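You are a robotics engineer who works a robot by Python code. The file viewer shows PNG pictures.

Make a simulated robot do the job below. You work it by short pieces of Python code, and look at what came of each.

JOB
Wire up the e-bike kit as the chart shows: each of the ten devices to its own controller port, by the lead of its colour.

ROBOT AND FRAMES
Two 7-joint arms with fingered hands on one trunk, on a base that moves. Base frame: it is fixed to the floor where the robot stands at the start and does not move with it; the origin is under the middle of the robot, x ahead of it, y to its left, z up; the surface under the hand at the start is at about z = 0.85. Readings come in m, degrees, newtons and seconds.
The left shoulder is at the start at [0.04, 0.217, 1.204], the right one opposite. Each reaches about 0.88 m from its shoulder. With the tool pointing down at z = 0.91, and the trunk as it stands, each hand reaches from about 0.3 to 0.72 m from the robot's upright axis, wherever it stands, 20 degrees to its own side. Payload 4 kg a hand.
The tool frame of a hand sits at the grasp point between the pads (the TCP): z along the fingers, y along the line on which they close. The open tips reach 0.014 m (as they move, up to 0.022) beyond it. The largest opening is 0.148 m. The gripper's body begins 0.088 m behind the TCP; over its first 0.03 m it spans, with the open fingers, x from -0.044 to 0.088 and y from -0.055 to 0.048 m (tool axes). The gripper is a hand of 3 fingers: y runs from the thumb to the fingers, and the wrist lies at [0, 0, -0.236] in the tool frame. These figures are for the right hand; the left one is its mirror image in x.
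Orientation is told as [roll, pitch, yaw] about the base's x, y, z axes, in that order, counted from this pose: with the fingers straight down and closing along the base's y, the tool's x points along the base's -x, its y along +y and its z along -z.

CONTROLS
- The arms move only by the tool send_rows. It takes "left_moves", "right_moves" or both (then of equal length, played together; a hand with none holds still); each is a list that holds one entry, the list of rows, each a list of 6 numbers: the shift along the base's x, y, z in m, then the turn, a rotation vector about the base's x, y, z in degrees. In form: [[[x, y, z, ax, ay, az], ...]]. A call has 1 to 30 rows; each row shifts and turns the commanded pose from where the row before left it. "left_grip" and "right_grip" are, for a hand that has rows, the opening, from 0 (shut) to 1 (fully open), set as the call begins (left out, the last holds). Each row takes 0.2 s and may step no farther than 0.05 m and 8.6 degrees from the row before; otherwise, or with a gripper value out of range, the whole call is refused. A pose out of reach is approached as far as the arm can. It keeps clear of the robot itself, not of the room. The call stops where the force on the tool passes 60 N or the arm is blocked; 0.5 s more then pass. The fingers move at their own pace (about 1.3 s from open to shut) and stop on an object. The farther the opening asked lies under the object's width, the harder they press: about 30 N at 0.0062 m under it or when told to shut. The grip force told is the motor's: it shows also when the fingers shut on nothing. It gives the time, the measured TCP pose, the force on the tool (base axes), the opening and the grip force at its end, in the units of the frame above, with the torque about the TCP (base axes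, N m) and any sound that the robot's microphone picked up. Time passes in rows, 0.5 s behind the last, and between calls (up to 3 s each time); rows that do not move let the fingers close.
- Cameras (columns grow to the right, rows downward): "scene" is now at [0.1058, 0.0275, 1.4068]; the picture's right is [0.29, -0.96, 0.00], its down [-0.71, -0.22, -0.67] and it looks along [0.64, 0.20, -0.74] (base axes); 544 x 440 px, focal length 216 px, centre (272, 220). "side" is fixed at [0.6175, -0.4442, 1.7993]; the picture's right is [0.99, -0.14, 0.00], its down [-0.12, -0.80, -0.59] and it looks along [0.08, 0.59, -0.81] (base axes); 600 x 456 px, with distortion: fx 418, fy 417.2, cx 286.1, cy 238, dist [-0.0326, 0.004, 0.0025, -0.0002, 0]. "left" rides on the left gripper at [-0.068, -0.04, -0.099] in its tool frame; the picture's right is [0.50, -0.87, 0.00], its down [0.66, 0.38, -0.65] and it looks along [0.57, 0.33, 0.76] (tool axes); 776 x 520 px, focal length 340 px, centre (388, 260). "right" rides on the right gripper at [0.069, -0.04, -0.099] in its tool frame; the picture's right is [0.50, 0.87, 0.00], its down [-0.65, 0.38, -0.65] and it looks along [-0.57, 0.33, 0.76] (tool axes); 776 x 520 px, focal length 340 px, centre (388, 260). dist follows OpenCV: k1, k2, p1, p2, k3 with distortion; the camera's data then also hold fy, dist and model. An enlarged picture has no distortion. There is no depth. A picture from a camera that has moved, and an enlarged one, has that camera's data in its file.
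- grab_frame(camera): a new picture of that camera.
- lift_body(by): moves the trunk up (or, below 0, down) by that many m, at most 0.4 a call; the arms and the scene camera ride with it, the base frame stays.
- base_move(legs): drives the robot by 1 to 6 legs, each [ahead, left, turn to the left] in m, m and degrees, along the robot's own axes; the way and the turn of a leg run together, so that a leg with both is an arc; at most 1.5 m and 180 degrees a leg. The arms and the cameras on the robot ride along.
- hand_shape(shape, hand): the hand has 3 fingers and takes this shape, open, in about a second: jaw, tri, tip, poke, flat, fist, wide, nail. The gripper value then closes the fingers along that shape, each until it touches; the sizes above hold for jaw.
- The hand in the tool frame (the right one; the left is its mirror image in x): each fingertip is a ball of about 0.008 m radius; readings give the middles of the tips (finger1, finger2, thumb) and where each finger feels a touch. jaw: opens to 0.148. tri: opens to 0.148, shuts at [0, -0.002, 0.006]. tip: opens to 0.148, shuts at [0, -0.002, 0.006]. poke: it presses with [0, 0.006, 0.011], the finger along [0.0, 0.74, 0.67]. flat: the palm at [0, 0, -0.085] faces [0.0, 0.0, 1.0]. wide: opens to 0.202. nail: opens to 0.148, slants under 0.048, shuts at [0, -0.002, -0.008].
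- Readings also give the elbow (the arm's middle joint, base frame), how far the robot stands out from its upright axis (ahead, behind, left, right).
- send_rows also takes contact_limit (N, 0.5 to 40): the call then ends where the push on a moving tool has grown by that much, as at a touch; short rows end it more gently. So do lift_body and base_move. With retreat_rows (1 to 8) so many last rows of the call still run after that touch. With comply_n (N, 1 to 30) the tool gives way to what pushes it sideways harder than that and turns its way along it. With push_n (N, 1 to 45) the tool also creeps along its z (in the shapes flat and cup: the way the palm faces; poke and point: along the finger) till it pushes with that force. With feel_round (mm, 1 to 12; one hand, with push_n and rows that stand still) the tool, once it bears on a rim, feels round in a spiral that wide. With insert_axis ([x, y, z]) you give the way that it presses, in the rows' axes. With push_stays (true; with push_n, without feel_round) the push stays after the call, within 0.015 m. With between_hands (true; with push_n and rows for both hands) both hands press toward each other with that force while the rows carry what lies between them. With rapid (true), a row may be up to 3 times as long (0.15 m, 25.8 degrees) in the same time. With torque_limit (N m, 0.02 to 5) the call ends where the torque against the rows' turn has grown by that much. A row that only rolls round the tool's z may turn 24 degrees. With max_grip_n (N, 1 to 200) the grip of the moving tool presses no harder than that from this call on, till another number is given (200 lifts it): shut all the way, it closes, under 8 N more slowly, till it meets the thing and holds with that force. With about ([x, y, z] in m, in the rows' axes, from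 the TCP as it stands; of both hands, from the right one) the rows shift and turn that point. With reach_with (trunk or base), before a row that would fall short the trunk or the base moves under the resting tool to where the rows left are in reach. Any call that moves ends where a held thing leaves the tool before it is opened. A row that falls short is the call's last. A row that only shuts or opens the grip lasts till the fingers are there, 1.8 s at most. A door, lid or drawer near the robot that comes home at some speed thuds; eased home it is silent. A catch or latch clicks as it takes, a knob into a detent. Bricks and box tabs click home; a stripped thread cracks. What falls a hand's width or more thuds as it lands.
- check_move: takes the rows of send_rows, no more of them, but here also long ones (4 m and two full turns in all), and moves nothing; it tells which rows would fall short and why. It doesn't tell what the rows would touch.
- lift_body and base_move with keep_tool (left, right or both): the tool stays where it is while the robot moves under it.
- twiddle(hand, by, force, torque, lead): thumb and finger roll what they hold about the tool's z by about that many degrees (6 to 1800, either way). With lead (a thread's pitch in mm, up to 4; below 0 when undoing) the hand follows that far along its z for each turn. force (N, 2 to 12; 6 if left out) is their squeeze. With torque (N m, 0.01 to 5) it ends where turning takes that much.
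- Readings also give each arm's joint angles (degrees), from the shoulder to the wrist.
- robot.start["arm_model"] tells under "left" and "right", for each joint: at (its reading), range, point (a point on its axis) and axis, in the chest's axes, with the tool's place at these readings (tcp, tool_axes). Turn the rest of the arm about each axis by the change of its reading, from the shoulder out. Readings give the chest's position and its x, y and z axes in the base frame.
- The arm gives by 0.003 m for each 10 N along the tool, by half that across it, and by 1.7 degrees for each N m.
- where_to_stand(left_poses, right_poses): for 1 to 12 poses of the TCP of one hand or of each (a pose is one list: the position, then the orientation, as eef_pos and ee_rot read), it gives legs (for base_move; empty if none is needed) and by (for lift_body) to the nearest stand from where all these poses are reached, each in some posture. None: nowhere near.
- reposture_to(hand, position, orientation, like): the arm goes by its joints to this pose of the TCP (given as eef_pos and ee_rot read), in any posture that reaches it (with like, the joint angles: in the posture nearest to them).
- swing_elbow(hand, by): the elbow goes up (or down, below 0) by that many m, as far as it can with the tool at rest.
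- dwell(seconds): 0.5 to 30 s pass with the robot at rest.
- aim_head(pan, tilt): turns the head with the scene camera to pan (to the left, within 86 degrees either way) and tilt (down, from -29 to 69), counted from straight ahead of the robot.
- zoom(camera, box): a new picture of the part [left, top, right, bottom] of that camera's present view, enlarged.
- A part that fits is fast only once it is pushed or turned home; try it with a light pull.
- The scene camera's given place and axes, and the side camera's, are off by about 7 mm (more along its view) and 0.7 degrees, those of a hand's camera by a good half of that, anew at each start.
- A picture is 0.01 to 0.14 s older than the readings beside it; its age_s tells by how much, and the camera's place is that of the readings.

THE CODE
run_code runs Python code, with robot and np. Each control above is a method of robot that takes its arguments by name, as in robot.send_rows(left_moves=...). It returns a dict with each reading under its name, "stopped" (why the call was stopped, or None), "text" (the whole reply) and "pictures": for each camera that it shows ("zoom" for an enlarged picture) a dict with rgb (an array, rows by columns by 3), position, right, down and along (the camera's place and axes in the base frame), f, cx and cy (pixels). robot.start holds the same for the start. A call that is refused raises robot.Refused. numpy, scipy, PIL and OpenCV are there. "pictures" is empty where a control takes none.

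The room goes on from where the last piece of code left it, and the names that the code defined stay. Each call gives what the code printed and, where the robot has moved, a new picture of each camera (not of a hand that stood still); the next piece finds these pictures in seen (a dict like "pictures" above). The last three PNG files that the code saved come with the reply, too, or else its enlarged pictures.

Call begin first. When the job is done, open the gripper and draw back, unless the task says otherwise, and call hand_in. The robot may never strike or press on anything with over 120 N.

Request:
begin()

```text
The code runs in /workdir/runs/start0.
time_s: 0.0
left_eef_pos: [0.3622, 0.3756, 1.1616]
left_ee_rot: [-0.2, 0.1, 0.0]
left_force: [0.3, 0.1, -0.4]
left_torque: [-0.03, -0.03, 0.04]
left_finger_gap: 0.1477
left_gripper_force: 0.0
left_shape: jaw
left_fingertips: [[-0.071, 0.0406, 0.0058], [0.0711, 0.0414, 0.0066], [-0.0004, -0.0827, 0.0054]]
left_joint angles: [-14.2, 123.2, 28.0, 114.4, -89.2, 103.9, -87.0]
left_elbow: [0.119, 0.5149, 1.4048]
right_eef_pos: [0.3774, 0.0702, 1.0991]
right_ee_rot: [-0.1, 0.1, -0.1]
right_force: [0.0, 0.3, -0.9]
right_torque: [0.02, 0.0, -0.01]
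right_finger_gap: 0.1481
right_gripper_force: 0.0
right_shape: jaw
right_fingertips: [[0.0706, 0.0414, 0.0059], [-0.071, 0.0407, 0.0058], [-0.0005, -0.0826, 0.0064]]
right_joint angles: [119.1, 3.3, -98.4, 101.7, -90.7, 94.0, 155.3]
right_elbow: [0.3616, -0.2074, 1.3801]
trunk travel left (down, up): [-0.375, 0.131]
robot x, y, heading: [-0.0012, -0.0011, -0.1]
stands out: [0.459, 0.276, 0.599, 0.277]
chest position: [0.0054, 0.0023, 1.2035]
chest axes: [[1.0, 0.0, -0.0037], [0.0, 1.0, -0.0019], [0.0037, 0.0019, 1.0]]
head pan, tilt: [17.0, 47.9]
at 0 s; pictures: scene, right, left, side
```

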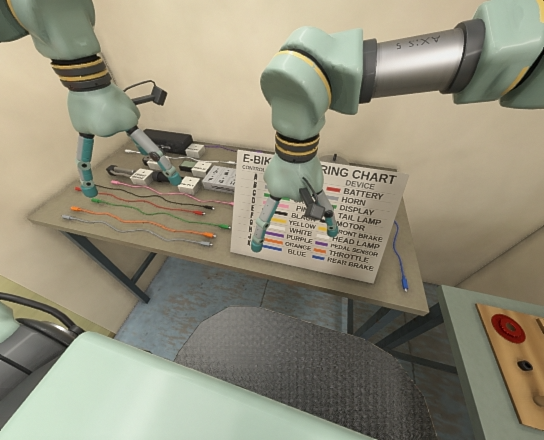

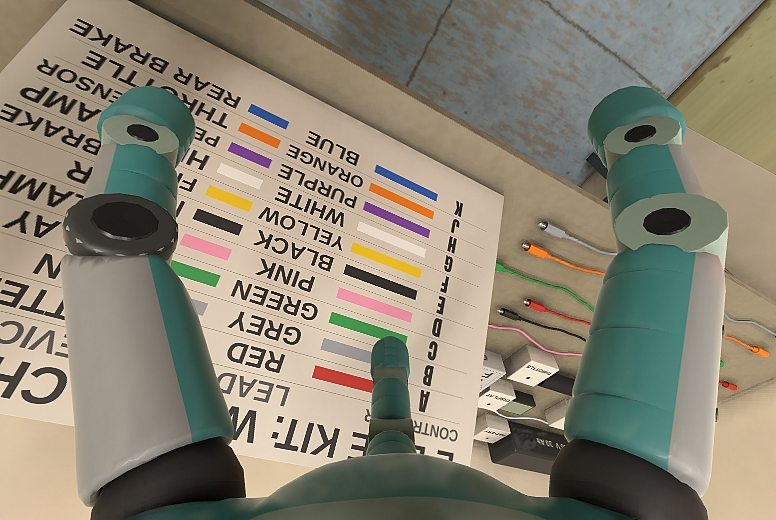

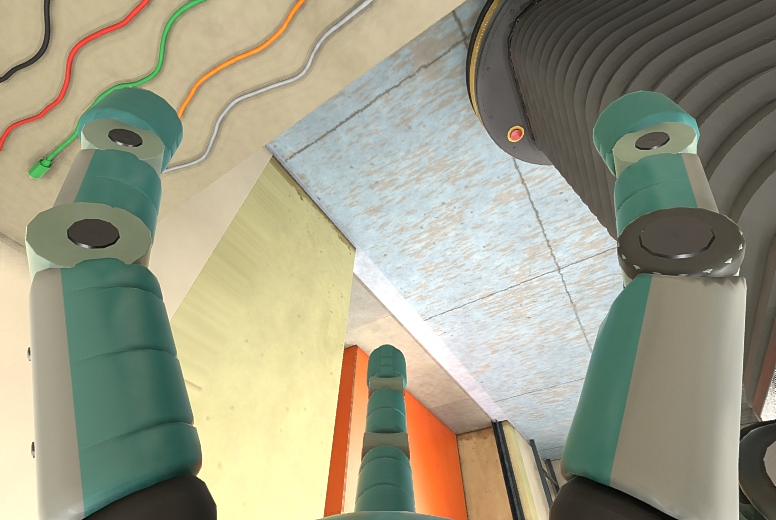

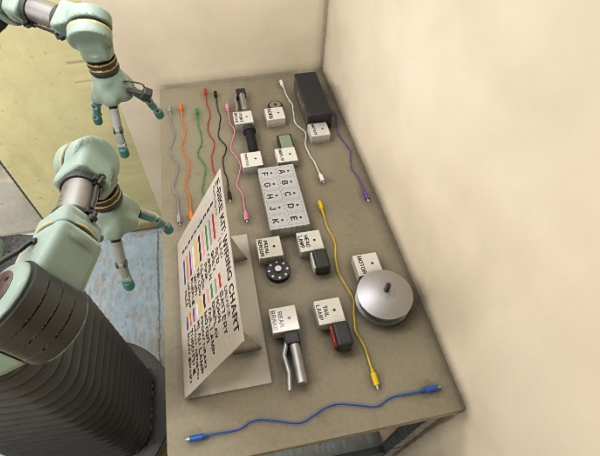

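```python
from PIL import Image
import json
print(robot.start.keys())
for k,p in robot.start['pictures'].items():
    print(k,{a:b for a,b in p.items() if a!='rgb'})
print(robot.start['arm_model'])
r=robot.zoom(camera='side',box=[220,70,380,190])
Image.fromarray(r['pictures']['zoom']['rgb']).save('a.png')
print(r['text'])
r=robot.zoom(camera='side',box=[230,150,390,270])
Image.fromarray(r['pictures']['zoom']['rgb']).save('b.png')
r=robot.zoom(camera='side',box=[240,240,460,410])
Image.fromarray(r['pictures']['zoom']['rgb']).save('c.png')
print({a:b for a,b in r['pictures']['zoom'].items() if a!='rgb'})
```

```text
dict_keys(['stopped', 'text', 'time_s', 'left_eef_pos', 'left_ee_rot', 'left_force', 'left_torque', 'left_finger_gap', 'left_gripper_force', 'left_shape', 'left_fingertips', 'left_joint angles', 'left_elbow', 'right_eef_pos', 'right_ee_rot', 'right_force', 'right_torque', 'right_finger_gap', 'right_gripper_force', 'right_shape', 'right_fingertips', 'right_joint angles', 'right_elbow', 'trunk travel left (down, up)', 'robot x, y, heading', 'stands out', 'chest position', 'chest axes', 'head pan, tilt', 'pictures', 'arm_model'])
scene {'position': array([0.1058, 0.0275, 1.4068]), 'right': array([ 2.928e-01, -9.562e-01,  8.000e-04]), 'down': array([-0.7116, -0.2185, -0.6678]), 'along': array([ 0.6387,  0.195 , -0.7444]), 'f': 215.7, 'cx': 272.0, 'cy': 220.0, 'age_s': 0.03}
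right {'position': array([0.3082, 0.0313, 1.1996]), 'right': array([-0.5007,  0.8656, -0.0013]), 'down': array([0.6556, 0.3802, 0.6525]), 'along': array([ 0.5653,  0.3259, -0.7579]), 'f': 339.7, 'cx': 388.0, 'cy': 260.0, 'age_s': 0.036}
left {'position': array([0.4332, 0.3369, 1.2615]), 'right': array([-0.4993, -0.8664,  0.0023]), 'down': array([-0.6548,  0.379 ,  0.6539]), 'along': array([-0.5675,  0.325 , -0.7565]), 'f': 339.7, 'cx': 388.0, 'cy': 260.0, 'age_s': 0.047}
side {'position': array([ 0.6175, -0.4442,  1.7993]), 'right': array([ 0.9897, -0.143 ,  0.    ]), 'down': array([-0.1152, -0.7975, -0.5922]), 'along': array([ 0.0847,  0.5861, -0.8058]), 'f': 418.0, 'cx': 286.1, 'cy': 238.0, 'fy': 417.2, 'dist': array([-0.0326,  0.004 ,  0.0025, -0.0002,  0.    ]), 'model': 'radial', 'age_s': 0.091}
{'left': {'at': [-14.16, 123.16, 28.02, 114.43, -89.16, 103.86, -86.99], 'range': [[-66.0, 170.0], [-23.0, 147.0], [-147.0, 147.0], [2.0, 144.0], [-164.0, 164.0], [-164.0, 164.0], [-172.0, 172.0]], 'point': [[0.0356, 0.1441, 0.0012], [0.0356, 0.2142, 0.0014], [0.0501, 0.3058, 0.0597], [0.1124, 0.5118, 0.2009], [0.2, 0.48, 0.2116], [0.3533, 0.3704, 0.1989], [0.3537, 0.3706, 0.1439]], 'axis': [[0.0, -1.0, -0.0019], [0.9705, 0.0005, -0.2411], [-0.1319, -0.8361, -0.5325], [0.2777, 0.4845, -0.8296], [-0.8118, 0.5801, 0.0671], [0.0423, 0.8633, 0.503], [-0.0064, -0.0029, 1.0]], 'slides': [False, False, False, False, False, False, False], 'tcp': [0.3548, 0.3711, -0.0367], 'tool_axes': [[-1.0, 0.0, -0.0064], [-0.0001, 1.0, 0.003], [0.0064, 0.0029, -1.0]]}, 'right': {'at': [119.1, 3.26, -98.45, 101.74, -90.7, 93.96, 155.33], 'range': [[-66.0, 170.0], [-23.0, 147.0], [-147.0, 147.0], [2.0, 144.0], [-164.0, 164.0], [-164.0, 164.0], [-172.0, 172.0]], 'point': [[0.0356, -0.1488, 0.0007],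 [0.0356, -0.2189, 0.0005], [0.131, -0.2252, 0.0541], [0.3572, -0.2103, 0.176], [0.3783, -0.119, 0.1724], [0.3672, 0.0659, 0.1353], [0.3676, 0.0661, 0.0803]], 'axis': [[0.0, -1.0, -0.0019], [0.4895, 0.0017, -0.872], [0.8706, -0.0578, 0.4886], [-0.4769, 0.1449, 0.8669], [-0.0588, 0.9788, -0.196], [-0.7837, 0.363, -0.5041], [0.0063, 0.0029, -1.0]], 'slides': [False, False, False, False, False, False, False], 'tcp': [0.3687, 0.0666, -0.1003], 'tool_axes': [[-1.0, 0.0001, -0.0063], [0.0001, 1.0, 0.0029], [0.0063, 0.0029, -1.0]]}}
3.72 times; it has an f, cx and cy of its own
{'position': array([ 0.6175, -0.4442,  1.7993]), 'right': array([ 0.9897, -0.143 ,  0.    ]), 'down': array([-0.1152, -0.7975, -0.5922]), 'along': array([ 0.0847,  0.5861, -0.8058]), 'f': 1103.2, 'cx': 129.3, 'cy': -5.0, 'age_s': 0.091}
at 0 s; pictures: a.png, b.png, c.png
```

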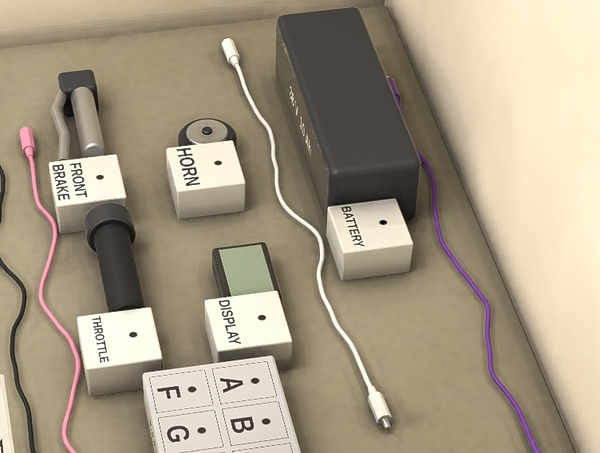

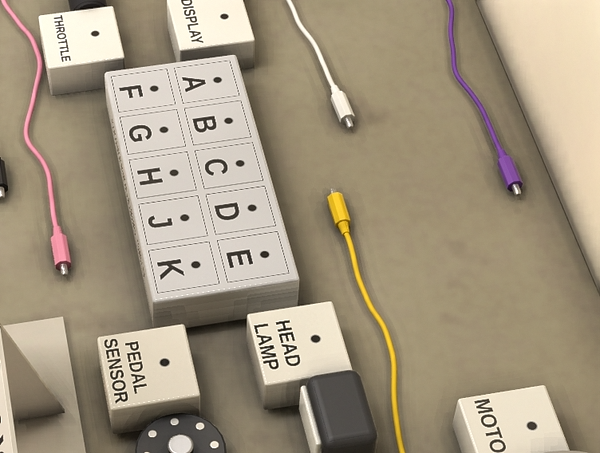

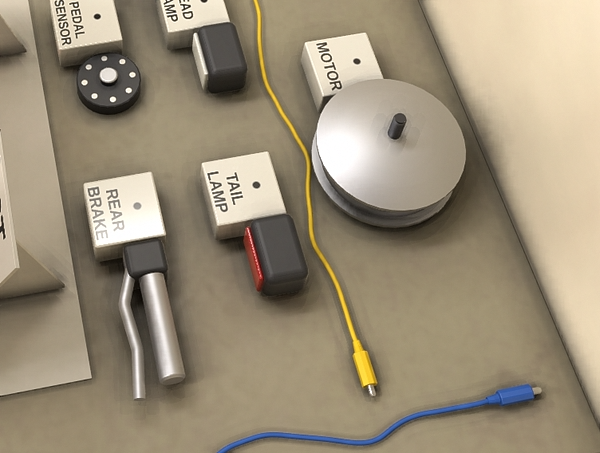

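```python
def Z(cam,box,name):
    r=robot.zoom(camera=cam,box=box)
    p=r['pictures']['zoom']
    Image.fromarray(p['rgb']).save(name)
    return p
p=Z('scene',[225,140,425,300],'a.png')
p=Z('right',[0,0,520,480],'b.png')
p=Z('side',[150,70,290,240],'c.png')
```

```text
at 0 s; pictures: a.png, b.png, c.png
```

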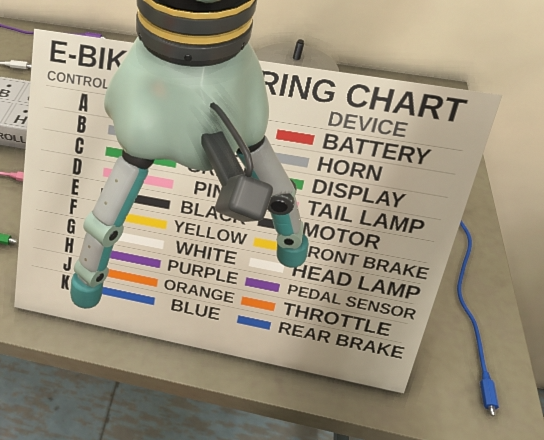

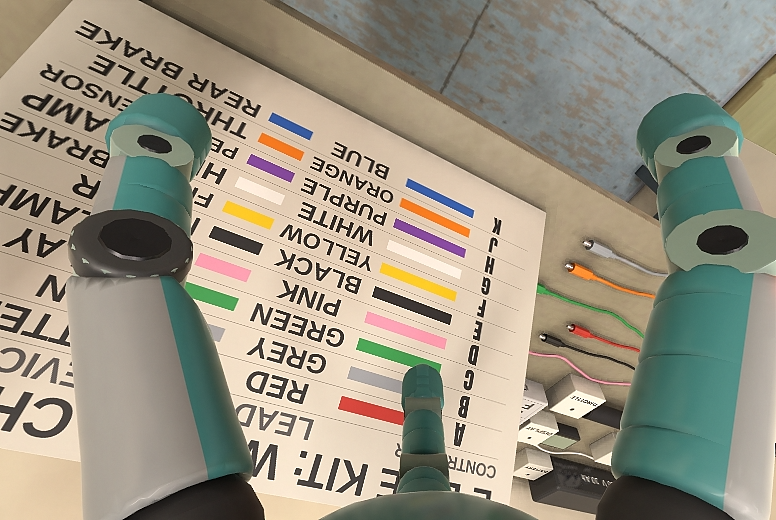

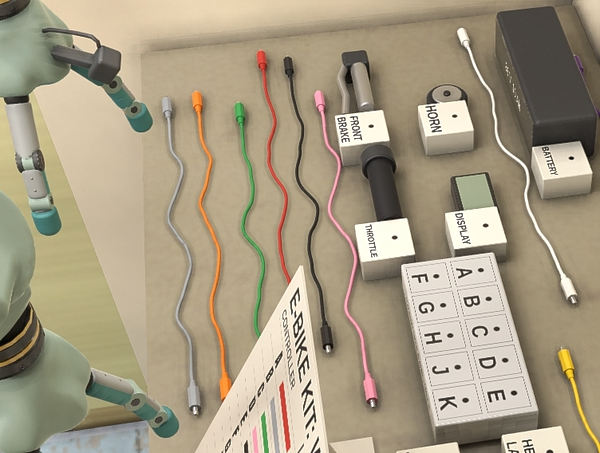

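```python
import time, cv2
from scipy.spatial.transform import Rotation as Rot
np.set_printoptions(precision=4,suppress=True,linewidth=160)
def ray(p,u,v):
    if 'dist' in p:
        K=np.array([[p['f'],0,p['cx']],[0,p.get('fy',p['f']),p['cy']],[0,0,1]])
        x,y=cv2.undistortPoints(np.array([[[u,v]]],float),K,np.array(p['dist']))[0,0]
    else:
        x,y=(u-p['cx'])/p['f'],(v-p['cy'])/p['f']
    d=x*np.array(p['right'])+y*np.array(p['down'])+np.array(p['along'])
    return np.array(p['position']),d/np.linalg.norm(d)
def onz(p,u,v,z):
    o,d=ray(p,u,v); return o+d*(z-o[2])/d[2]
def proj(p,X):
    X=np.asarray(X,float)-p['position']
    c=np.array([X@p['right'],X@p['down'],X@p['along']])
    x,y=c[0]/c[2],c[1]/c[2]
    if 'dist' in p:
        k1,k2,p1,p2,k3=p['dist'];r2=x*x+y*y
        s=1+k1*r2+k2*r2*r2
        x,y=x*s+2*p1*x*y+p2*(r2+2*x*x),y*s+p1*(r2+2*y*y)+2*p2*x*y
    return np.array([p['cx']+p['f']*x,p['cy']+p.get('fy',p['f'])*y])
def tri(obs):
    A=np.zeros((3,3));b=np.zeros(3);rs=[]
    for p,u,v in obs:
        o,d=ray(p,u,v);M=np.eye(3)-np.outer(d,d);A+=M;b+=M@o;rs.append((o,M))
    X=np.linalg.solve(A,b)
    return X,[round(float(np.linalg.norm(M@(X-o))),4) for o,M in rs]
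S=robot.start['pictures']
print('blue near',tri([(S['side'],195,438),(S['scene'],405,284)]))
print('grey near',tri([(S['side'],178,220),(S['scene'],209,243),(S['right'],552,230)]))
print('grey far',tri([(S['side'],171,110),(S['scene'],66,217)]))
print('green far',tri([(S['side'],197,112),(S['left'],41,168)]))
print('chart TL',tri([(S['side'],220,168),(S['scene'],237,150)]))
print('chart TR',tri([(S['side'],245,338),(S['scene'],409,175)]))
print('chart BR',tri([(S['side'],184,398),(S['scene'],374,284)]))
print('chart BL',tri([(S['side'],178,243),(S['scene'],231,252),(S['right'],504,195)]))
```

```text
blue near (array([ 0.4574, -0.2413,  0.8595]), [0.0026, 0.0026])
grey near (array([0.4189, 0.3263, 0.8712]), [0.0093, 0.0026, 0.0073])
grey far (array([0.3849, 0.8724, 0.8535]), [0.0052, 0.0052])
green far (array([0.483 , 0.7707, 0.9051]), [0.0085, 0.0085])
chart TL (array([0.5661, 0.2669, 1.1158]), [0.0057, 0.0057])
chart TR (array([ 0.5865, -0.1502,  1.1104]), [0.0035, 0.0035])
chart BR (array([ 0.4337, -0.1589,  0.8611]), [0.0001, 0.0001])
chart BL (array([0.4159, 0.2525, 0.8597]), [0.0105, 0.0016, 0.009])
at 0 s; pictures: none, as the robot has not moved
```

```python
sd=S['side']
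for n,(u,v) in dict(TLc=(160,85),TRc=(322,68),BRc=(465,410),BLc=(167,455),chartbaseR=(272,383),chartbaseL=(246,234)).items():
    print(n,onz(sd,u,v,0.85))
socks=dict(fbrake=(246,117),horn=(277,113),battery=(321,129),throttle=(255,158),display=(289,154),A=(287,171),E=(300,217),F=(271,173),K=(282,220),pedal=(273,246),head=(313,240),motor=(371,262),tail=(334,309),rbrake=(290,317))
for n,(u,v) in socks.items(): print(n,onz(sd,u,v,0.89))
pl=dict(grey0=(178,220),grey1=(171,110),or0=(190,215),or1=(182,108),gr1=(197,112),red1=(205,92),blk1=(216,94),blk0=(228,197),pink1=(228,107),pink0=(246,216),wh1=(281,84),wh0=(321,178),pu1=(325,94),pu0=(366,196),ye1=(321,205),ye0=(374,380),bl0=(197,438),bl1=(430,389))
for n,(u,v) in pl.items(): print(n,onz(sd,u,v,0.856))
r=robot.aim_head(pan=40,tilt=35)
print(r['text'])
```

```text
TLc [0.336  1.0538 0.85  ]
TRc [0.9851 1.0777 0.85  ]
BRc [ 1.0368 -0.2698  0.85  ]
BLc [ 0.3964 -0.2659  0.85  ]
chartbaseR [ 0.628  -0.1502  0.85  ]
chartbaseL [0.6066 0.2766 0.85  ]
fbrake [0.6504 0.7513 0.89  ]
horn [0.7592 0.7578 0.89  ]
battery [0.8942 0.6511 0.89  ]
throttle [0.6609 0.5416 0.89  ]
display [0.7697 0.5445 0.89  ]
A [0.7524 0.4697 0.89  ]
E [0.7621 0.2841 0.89  ]
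F [0.7028 0.4682 0.89  ]
K [0.7107 0.2806 0.89  ]
pedal [0.6748 0.196  0.89  ]
head [0.7838 0.2002 0.89  ]
motor [0.92   0.1092 0.89  ]
tail [ 0.7966 -0.0089  0.89  ]
rbrake [ 0.689  -0.0145  0.89  ]
grey0 [0.4158 0.3512 0.856 ]
grey1 [0.3841 0.8777 0.856 ]
or0 [0.4504 0.3651 0.856 ]
or1 [0.4239 0.8836 0.856 ]
gr1 [0.4781 0.8513 0.856 ]
red1 [0.5101 0.9708 0.856 ]
blk1 [0.551  0.9516 0.856 ]
blk0 [0.5649 0.4197 0.856 ]
pink1 [0.5913 0.8641 0.856 ]
pink0 [0.6124 0.3376 0.856 ]
wh1 [0.8034 0.9803 0.856 ]
wh0 [0.8585 0.458  0.856 ]
pu1 [0.9593 0.892  0.856 ]
pu0 [0.979  0.3641 0.856 ]
ye1 [0.8369 0.348  0.856 ]
ye0 [ 0.8555 -0.1785  0.856 ]
bl0 [ 0.4593 -0.2431  0.856 ]
bl1 [ 0.9738 -0.2164  0.856 ]
time_s: 1.3
left_eef_pos: [0.3624, 0.376, 1.1615]
left_ee_rot: [-0.2, 0.1, 0.0]
left_force: [-0.1, 0.4, 0.2]
left_torque: [-0.03, 0.0, 0.0]
left_finger_gap: 0.1477
left_gripper_force: 0.1
left_shape: jaw
left_fingertips: [[-0.071, 0.0406, 0.0058], [0.0711, 0.0414, 0.0066], [-0.0004, -0.0827, 0.0054]]
left_joint angles: [-14.2, 123.2, 28.0, 114.3, -89.1, 103.9, -87.1]
left_elbow: [0.119, 0.5149, 1.4048]
right_eef_pos: [0.377, 0.0698, 1.0989]
right_ee_rot: [-0.1, 0.1, -0.1]
right_force: [0.3, 0.6, -0.3]
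right_torque: [0.01, 0.0, -0.02]
right_finger_gap: 0.1481
right_gripper_force: 0.1
right_shape: jaw
right_fingertips: [[0.0706, 0.0414, 0.0059], [-0.071, 0.0407, 0.0058], [-0.0005, -0.0826, 0.0064]]
right_joint angles: [119.1, 3.3, -98.5, 101.8, -90.7, 94.0, 155.3]
right_elbow: [0.3616, -0.2074, 1.3801]
trunk travel left (down, up): [-0.375, 0.131]
robot x, y, heading: [-0.0012, -0.0011, -0.1]
stands out: [0.459, 0.276, 0.599, 0.278]
chest position: [0.0054, 0.0023, 1.2035]
chest axes: [[1.0, 0.0, -0.0037], [0.0, 1.0, -0.0019], [0.0037, 0.0019, 1.0]]
head pan, tilt: [39.9, 35.0]
at 1 s; pictures: scene, side
```

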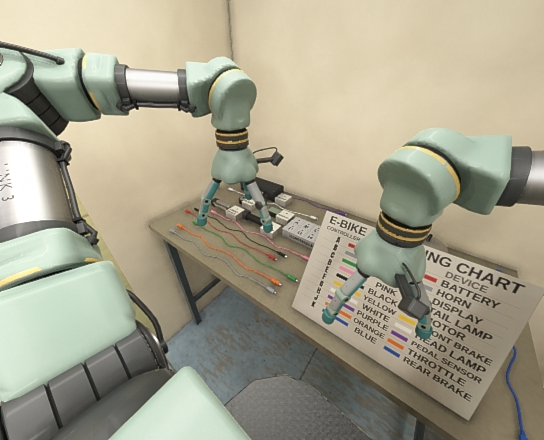

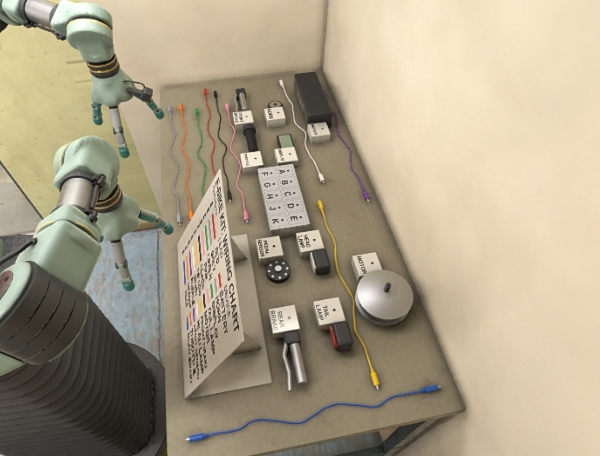

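```python
ims=[]
for pan,tilt in [(80,50),(0,68),(-70,50)]:
    r=robot.aim_head(pan=pan,tilt=tilt)
    ims.append(r['pictures']['scene'])
look=ims
Image.fromarray(np.hstack([i['rgb'] for i in ims])).save('a.png')
r=robot.aim_head(pan=40,tilt=35)
Z0=[0,0,0,0,0,0]
for sh in ['jaw','tri','tip','nail']:
    robot.hand_shape(shape=sh,hand='left')
    for g in [0.4,0.25,0.15,0.1,0.05,0]:
        r=robot.send_rows(left_moves=[[Z0]*3],left_grip=g)
        print(sh,g,r['left_finger_gap'],r['left_fingertips'],r['left_gripper_force'])
print(r['text'])
```

```text
Traceback (most recent call last):
  File "code5", line 5, in <module>
    ims.append(r['pictures']['scene'])
               ~~~~~~~~~~~~~^^^^^^^^^
KeyError: 'scene'
at 3 s; pictures: scene, side
```

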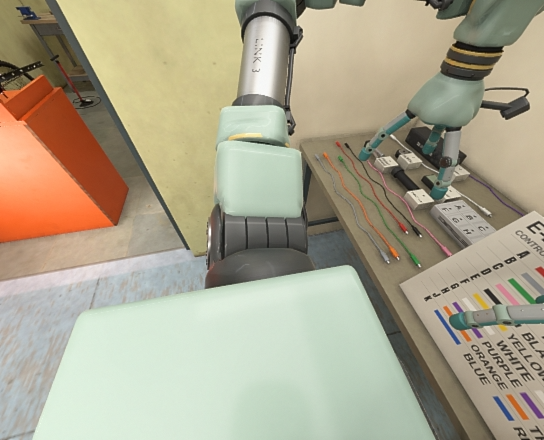

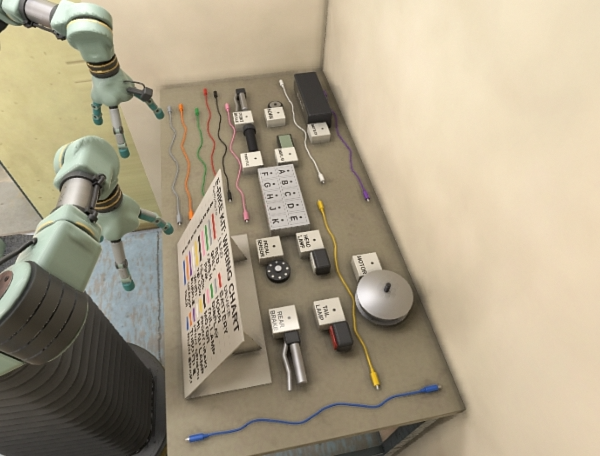

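```python
def G(cam):
    return robot.grab_frame(camera=cam)['pictures'][cam]
ims=[]
for pan,tilt in [(80,30),(0,68),(-70,50)]:
    r=robot.aim_head(pan=pan,tilt=tilt)
    ims.append(G('scene'))
look=ims
Image.fromarray(np.hstack([i['rgb'] for i in ims])).save('a.png')
r=robot.aim_head(pan=40,tilt=35)
Z0=[0,0,0,0,0,0]
for sh in ['jaw','tri','tip','nail']:
    robot.hand_shape(shape=sh,hand='left')
    for g in [0.4,0.25,0.15,0.1,0.05,0]:
        r=robot.send_rows(left_moves=[[Z0]*3],left_grip=g)
        print(sh,g,r['left_finger_gap'],r['left_fingertips'],r['left_gripper_force'])
print(r['text'])
```

```text
jaw 0.4 0.0591 [[-0.0321, 0.0176, 0.0062], [0.0324, 0.0179, 0.0059], [-0.0004, -0.0389, 0.0055]] 0.0
jaw 0.25 0.0371 [[-0.0234, 0.0128, 0.0062], [0.023, 0.013, 0.0057], [-0.001, -0.0266, 0.006]] 0.0
jaw 0.15 0.0219 [[-0.015, 0.0092, 0.0065], [0.0149, 0.0084, 0.0061], [-0.0001, -0.0195, 0.0056]] 0.1
jaw 0.1 0.0153 [[-0.0125, 0.0072, 0.0059], [0.0138, 0.0069, 0.0057], [0.0002, -0.0147, 0.0058]] 0.0
jaw 0.05 0.0071 [[-0.0088, 0.0058, 0.0057], [0.0085, 0.0054, 0.0061], [-0.0004, -0.0126, 0.0057]] 0.0
jaw 0 0.0002 [[-0.0046, 0.0029, 0.0049], [0.0051, 0.0026, 0.0049], [0.0001, -0.0047, 0.0055]] 29.8
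tri 0.4 0.0585 [[-0.0321, 0.0172, 0.0072], [0.0324, 0.0185, 0.0058], [-0.0001, -0.0389, 0.0064]] 0.1
tri 0.25 0.0367 [[-0.0219, 0.0128, 0.0063], [0.0215, 0.0126, 0.0049], [0.0001, -0.0259, 0.0052]] 0.0
tri 0.15 0.0193 [[-0.015, 0.0076, 0.0048], [0.0134, 0.009, 0.0053], [0.0009, -0.0173, 0.0067]] 0.0
tri 0.1 0.0128 [[-0.0119, 0.0068, 0.0065], [0.0111, 0.007, 0.0063], [0.0003, -0.0138, 0.0067]] 0.1
tri 0.05 0.0072 [[-0.0097, 0.0064, 0.0057], [0.0097, 0.0056, 0.0063], [-0.0003, -0.0128, 0.006]] 0.0
tri 0 0.0 [[-0.0051, 0.0032, 0.0058], [0.0055, 0.0029, 0.0051], [0.0001, -0.0057, 0.0046]] 29.7
tip 0.4 0.0587 [[-0.0324, 0.0191, 0.0062], [0.032, 0.0189, 0.0062], [0.0008, -0.0381, 0.0061]] 0.1
tip 0.25 0.0365 [[-0.022, 0.0128, 0.0062], [0.0223, 0.0135, 0.0056], [-0.0001, -0.0258, 0.0057]] 0.1
tip 0.15 0.0223 [[-0.0161, 0.0105, 0.0062], [0.0159, 0.0105, 0.006], [0.0004, -0.0189, 0.0065]] 0.0
tip 0.1 0.0149 [[-0.0125, 0.0062, 0.0054], [0.0116, 0.0071, 0.0047], [0.0, -0.015, 0.0056]] 0.0
tip 0.05 0.0075 [[-0.0099, 0.0044, 0.0059], [0.0107, 0.0048, 0.0059], [-0.0003, -0.011, 0.0061]] 0.1
tip 0 0.0 [[-0.0053, 0.003, 0.0053], [0.0043, 0.0026, 0.0054], [-0.0005, -0.0047, 0.0048]] 29.8
nail 0.4 0.0579 [[-0.0321, 0.0195, -0.0016], [0.032, 0.0186, -0.0016], [-0.0005, -0.0384, -0.0017]] 0.0
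nail 0.25 0.0381 [[-0.023, 0.013, -0.008], [0.0222, 0.0131, -0.0087], [0.0002, -0.0262, -0.008]] 0.0
nail 0.15 0.0218 [[-0.0165, 0.0095, -0.0078], [0.0151, 0.0085, -0.0081], [-0.0001, -0.0189, -0.0081]] 0.0
nail 0.1 0.0138 [[-0.0126, 0.0062, -0.0079], [0.0129, 0.0074, -0.0077], [-0.0002, -0.0151, -0.0084]] 0.2
nail 0.05 0.0082 [[-0.0104, 0.0065, -0.009], [0.0107, 0.0066, -0.0072], [-0.0004, -0.0118, -0.0081]] 0.1
nail 0 0.0003 [[-0.0045, 0.0037, -0.0089], [0.0053, 0.0033, -0.0084], [-0.0001, -0.0047, -0.0086]] 30.1
time_s: 50.7
left_eef_pos: [0.3613, 0.3744, 1.1633]
left_ee_rot: [-0.2, 0.1, 0.0]
left_force: [0.0, -0.4, 0.2]
left_mean force: [0.14, -0.23, -0.09]
left_torque: [0.02, 0.04, -0.01]
left_finger_gap: 0.0003
left_gripper_force: 30.1
left_shape: nail
left_fingertips: [[-0.0045, 0.0037, -0.0089], [0.0053, 0.0033, -0.0084], [-0.0001, -0.0047, -0.0086]]
left_joint angles: [-13.9, 123.2, 28.0, 114.6, -89.0, 104.1, -87.0]
left_elbow: [0.1168, 0.5146, 1.4043]
right_eef_pos: [0.377, 0.0698, 1.0989]
right_ee_rot: [-0.1, 0.1, -0.1]
right_force: [-0.5, -0.2, 0.3]
right_mean force: [0.03, -0.03, -0.12]
right_torque: [0.04, -0.03, 0.0]
right_finger_gap: 0.1481
right_gripper_force: 0.1
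right_shape: jaw
right_fingertips: [[0.0706, 0.0414, 0.0059], [-0.071, 0.0407, 0.0058], [-0.0005, -0.0826, 0.0064]]
right_joint angles: [119.1, 3.3, -98.5, 101.8, -90.7, 94.0, 155.3]
right_elbow: [0.3616, -0.2074, 1.3801]
left joints allow a turn about the tool's z of: [80.0, -260.0]
trunk travel left (down, up): [-0.375, 0.131]
robot x, y, heading: [-0.0012, -0.0011, -0.1]
stands out: [0.459, 0.276, 0.598, 0.277]
chest position: [0.0054, 0.0024, 1.2035]
chest axes: [[1.0, 0.0, -0.0036], [0.0, 1.0, -0.002], [0.0036, 0.002, 1.0]]
head pan, tilt: [40.0, 35.1]
at 51 s; pictures: scene, left, side, a.png
```

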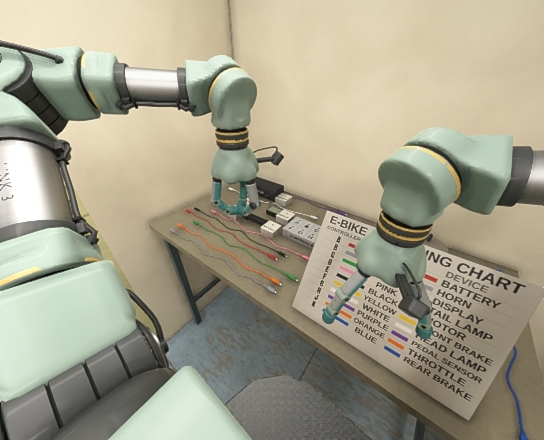

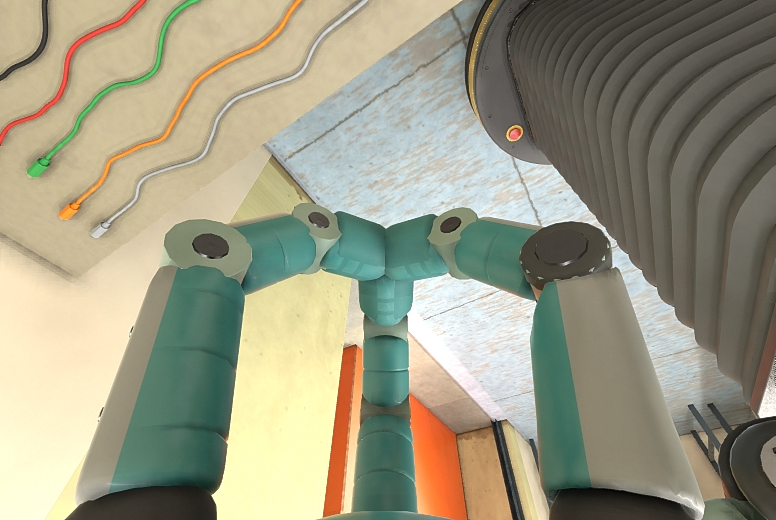

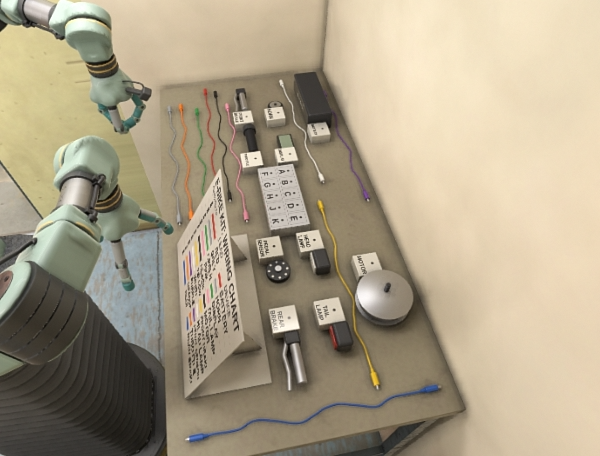

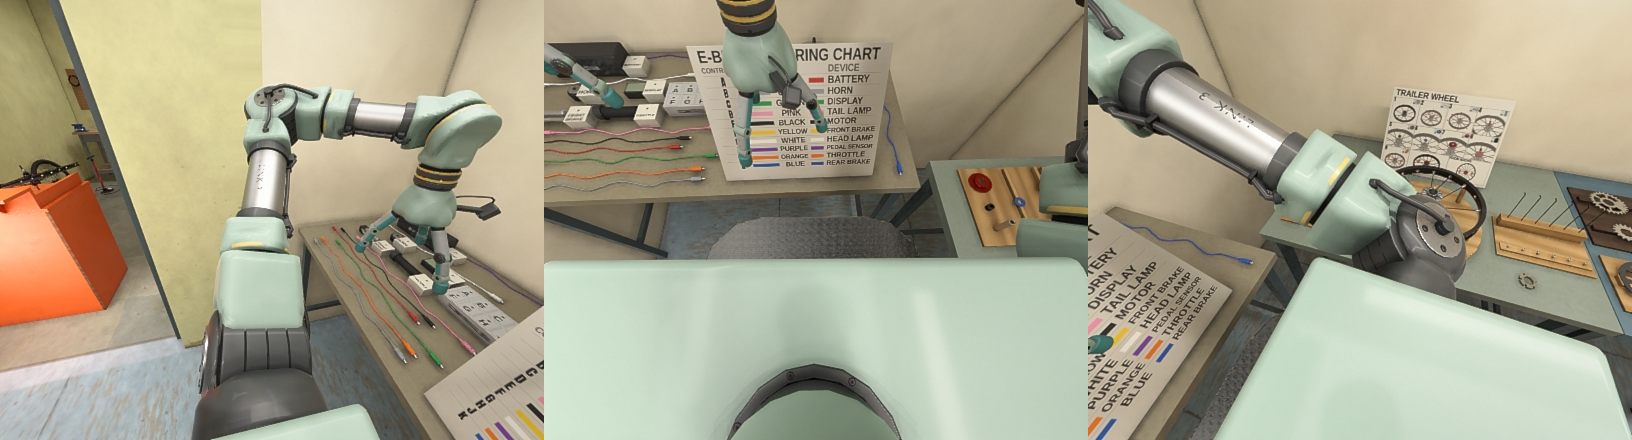

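```python
R0=np.diag([-1.,1,-1])
def rpy2R(a): return Rot.from_euler('xyz',a,degrees=True).as_matrix()@R0
def R2rpy(R): return Rot.from_matrix(R@R0).as_euler('xyz',degrees=True)
last={'r':r}
def upd(r):
    last['r']=r; return r
def pose(h):
    r=last['r']; return np.array(r[h+'_eef_pos']),rpy2R(r[h+'_ee_rot'])
def mkrows(p0,Ra,p1,Rb,step=0.03,astep=6,nmin=1):
    dp=np.array(p1)-p0; rv=Rot.from_matrix(Rb@Ra.T).as_rotvec(degrees=True)
    n=int(max(nmin,np.ceil(np.linalg.norm(dp)/step),np.ceil(np.linalg.norm(rv)/astep)))
    return [list(map(float,np.r_[dp/n,rv/n]))]*n
def brief(h,r=None):
    r=r or last['r']
    print(h,'t',r['time_s'],'pos',r[h+'_eef_pos'],'rot',r[h+'_ee_rot'],'F',r[h+'_force'],'gap',r[h+'_finger_gap'],'gf',r[h+'_gripper_force'],'stop',r['stopped'])
def rows(h,rs,grip=None,**kw):
    r=None
    for i in range(0,len(rs),30):
        a={h+'_moves':[rs[i:i+30]]}
        if grip is not None: a[h+'_grip']=float(grip)
        r=upd(robot.send_rows(**a,**kw))
        if r['stopped']: print('STOP',r['stopped']); break
    return r
def goto(h,p=None,R=None,step=0.03,astep=6,grip=None,**kw):
    p0,Ra=pose(h)
    if p is None: p=p0
    if R is None: R=Ra
    return rows(h,mkrows(p0,Ra,p,R,step,astep),grip,**kw)
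def chk(h,p,R):
    p0,Ra=pose(h)
    return robot.check_move(**{h+'_moves':[mkrows(p0,Ra,p,R,0.1,20)]})
upd(robot.hand_shape(shape='jaw',hand='left'))
print(chk('left',[0.47,0.45,0.96],rpy2R([0,0,0]))['text'])
goto('left',[0.42,0.47,1.1],rpy2R([0,0,0]))
r=goto('left',[0.45,0.47,0.95],rpy2R([0,0,0]))
print(r['text'])
```

```text
every row is in reach
left fingertips at the last pose, as now bent (base frame): [[0.54, 0.49, 0.953], [0.401, 0.49, 0.953], [0.471, 0.369, 0.953]]
time_s: 55.2
left_eef_pos: [0.4485, 0.4724, 0.9465]
left_ee_rot: [0.4, -0.1, 0.0]
left_force: [1.1, -0.7, -0.3]
left_torque: [-0.03, 0.03, 0.01]
left_finger_gap: 0.1481
left_gripper_force: 0.1
left_shape: jaw
left_fingertips: [[-0.0713, 0.0415, 0.0063], [0.0707, 0.0408, 0.0061], [0.0, -0.0821, 0.0062]]
left_joint angles: [-49.7, 118.2, 27.3, 97.0, -94.9, 74.3, -89.2]
left_elbow: [0.1989, 0.5349, 1.3047]
right_eef_pos: [0.3774, 0.0699, 1.099]
right_ee_rot: [-0.1, 0.1, -0.1]
right_force: [0.0, 0.3, -0.5]
right_torque: [-0.01, -0.02, 0.01]
right_finger_gap: 0.1481
right_gripper_force: 0.2
right_shape: jaw
right_fingertips: [[0.0706, 0.0414, 0.0059], [-0.071, 0.0407, 0.0058], [-0.0005, -0.0826, 0.0064]]
right_joint angles: [119.1, 3.3, -98.4, 101.9, -90.7, 93.9, 155.4]
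right_elbow: [0.3616, -0.2074, 1.3801]
left joints allow a turn about the tool's z of: [80.0, -260.0]
trunk travel left (down, up): [-0.375, 0.131]
robot x, y, heading: [-0.0012, -0.0011, -0.1]
stands out: [0.543, 0.276, 0.61, 0.277]
chest position: [0.0054, 0.0018, 1.2034]
chest axes: [[1.0, 0.0, -0.0042], [0.0, 1.0, -0.0022], [0.0042, 0.0022, 1.0]]
head pan, tilt: [40.0, 35.1]
at 55 s; pictures: scene, left, side
```

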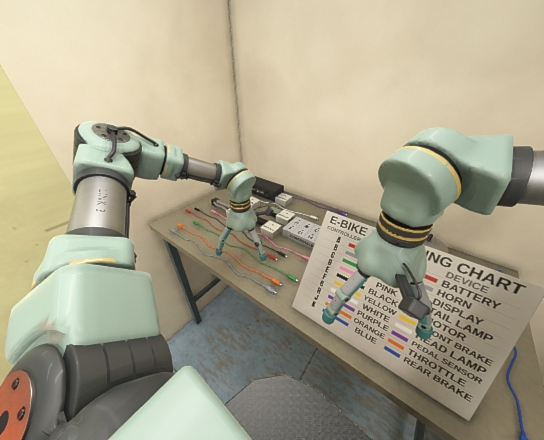

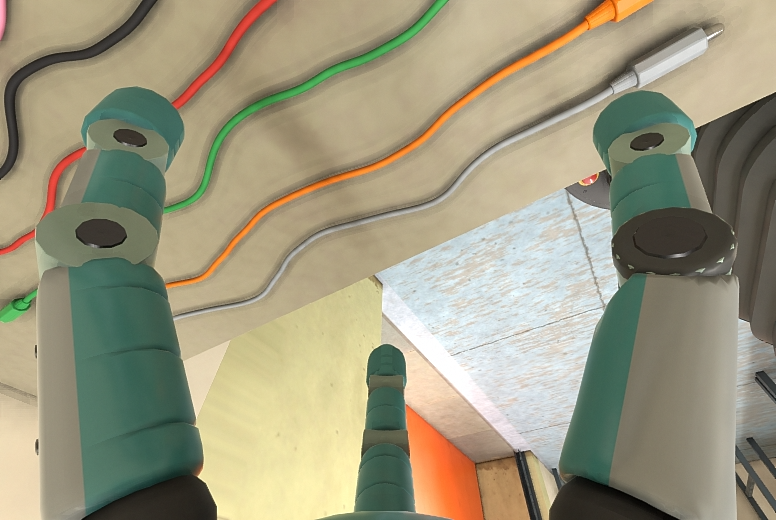

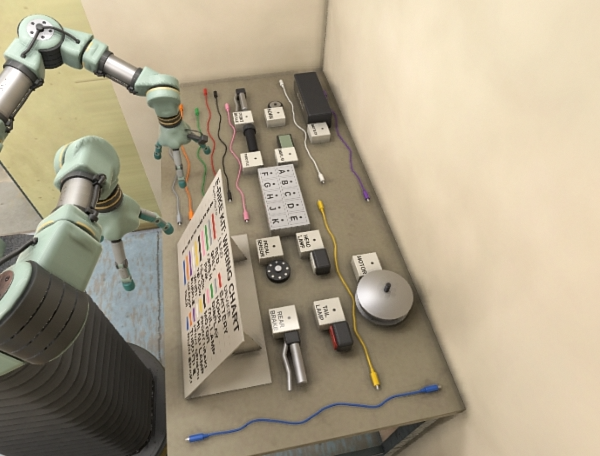

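```python
def settle(h,n=2):
    return rows(h,[Z0]*n)
settle('left');brief('left')
V=[]
def zoomat(cam,X,half,name=None,p=None):
    p=p or G(cam)
    u,v=proj(p,X); H,W=p['rgb'].shape[:2]
    hw=half;hh=half*H/W
    u=min(max(u,hw),W-hw);v=min(max(v,hh),H-hh)
    q=robot.zoom(camera=cam,box=[int(u-hw),int(v-hh),int(u+hw),int(v+hh)])['pictures']['zoom']
    if name: Image.fromarray(q['rgb']).save(name)
    return q
X=[0.425,0.352,0.856]
V.append(zoomat('left',X,110,'a.png'))
goto('left',[0.43,0.39,0.92]);settle('left');brief('left')
V.append(zoomat('left',X,130,'b.png'))
```

```text
left t 55.6 pos [0.4485, 0.4726, 0.9463] rot [0.4, -0.2, 0.0] F [-0.6, 0.5, -0.1] gap 0.1481 gf 0.0 stop None
left t 57.3 pos [0.4296, 0.3878, 0.92] rot [0.4, -0.2, 0.0] F [0.3, 0.4, -0.1] gap 0.1481 gf 0.1 stop None
at 57 s; pictures: scene, left, side, a.png, b.png
```

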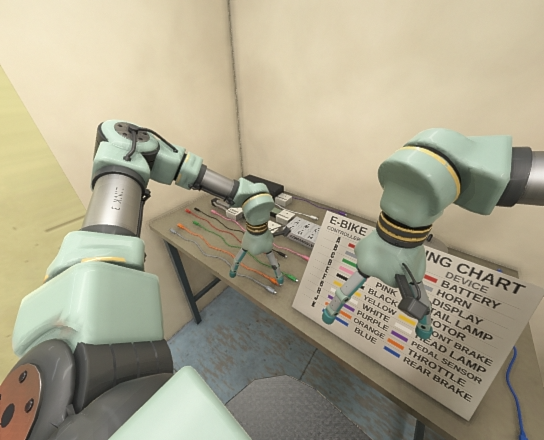

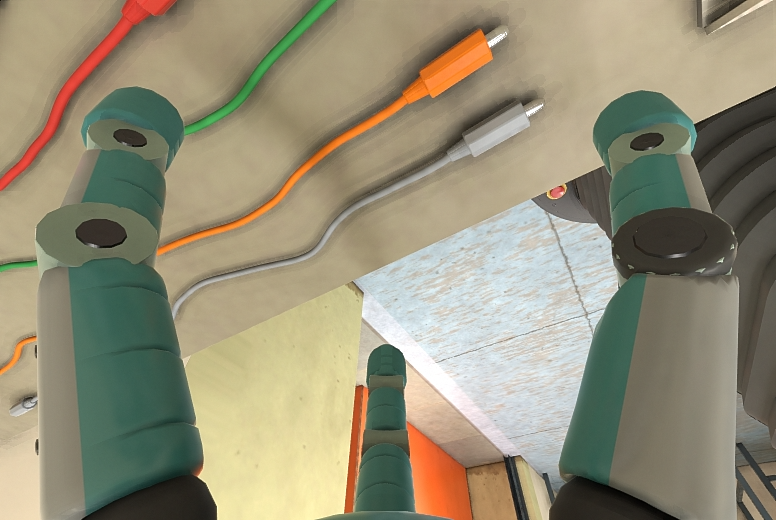

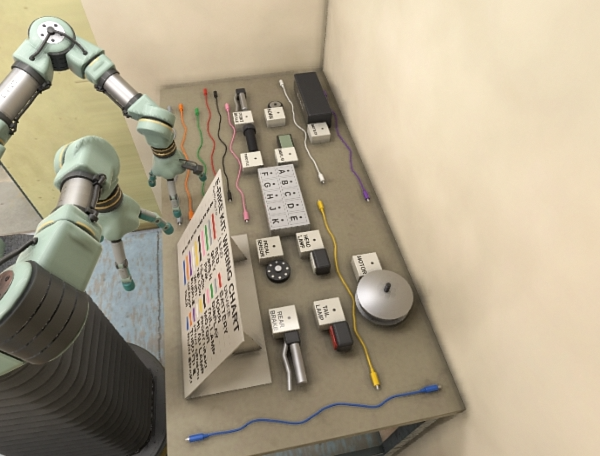

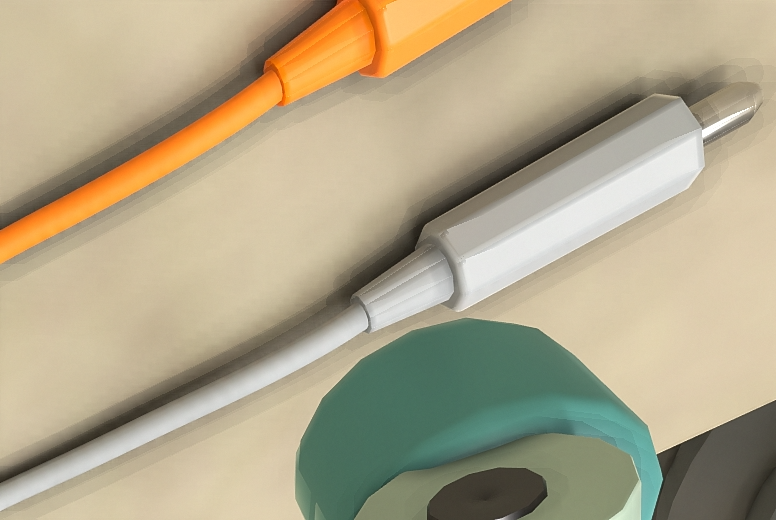

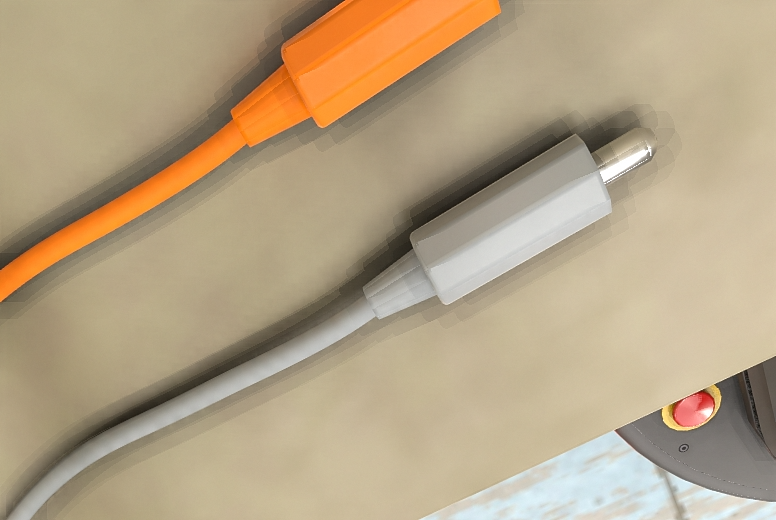

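```python
a,b=V
tip,e=tri([(a,761,90),(b,656,138)]);print('tip',tip,e)
rel,e=tri([(a,362,314),(b,370,302)]);print('relief end',rel,e)
z=(tip[2]+rel[2])/2
for n,(u,v) in dict(tip=(656,138),front=(594,174),back=(428,268),rel=(370,302),s1=(495,181),s2=(530,259),pin1=(620,135),pin2=(637,166),c1=(300,332),c2=(310,353)).items():
    print(n,onz(b,u,v,z))
print(tri([(a,654,94),(b,577,134)]),tri([(a,466,308),(b,447,305)]))
```

```text
tip [0.4239 0.3098 0.8594] [0.0002, 0.0002]
relief end [0.4206 0.3574 0.8585] [0.0006, 0.0006]
tip [0.424  0.3097 0.8589]
front [0.4234 0.3192 0.8589]
back [0.4222 0.3468 0.8589]
rel [0.4215 0.3573 0.8589]
s1 [0.43   0.3328 0.8589]
s2 [0.4153 0.3319 0.8589]
pin1 [0.4271 0.3143 0.8589]
pin2 [0.4213 0.3132 0.8589]
c1 [0.4225 0.3698 0.8589]
c2 [0.4181 0.37   0.8589]
(array([0.4284, 0.3192, 0.855 ]), [0.0004, 0.0004]) (array([0.4162, 0.3464, 0.8629]), [0.0004, 0.0004])
at 57 s; pictures: none, as the robot has not moved
```

```python
goto('left',[0.40,0.42,1.2]);settle('left')
goto('left',[0.40,0.40,1.27],rpy2R([0,-50,0]));settle('left');brief('left')
ims=[]
for sh in ['jaw','tip','nail']:
    upd(robot.hand_shape(shape=sh,hand='left'))
    rows('left',[Z0]*3,grip=0.1)
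    p,R=pose('left')
    q=zoomat('side',p-R[:,2]*0.04,55)
    q2=zoomat('left',p,200)
    ims.append(np.vstack([cv2.resize(q['rgb'],(600,456)),cv2.resize(q2['rgb'],(600,402))]))
Image.fromarray(np.hstack(ims)).save('a.png')
```

```text
left t 63.3 pos [0.4004, 0.3985, 1.2699] rot [-0.1, -49.8, 0.0] F [-0.4, 0.4, 0.5] gap 0.1481 gf 0.0 stop None
at 76 s; pictures: scene, left, side, a.png
```

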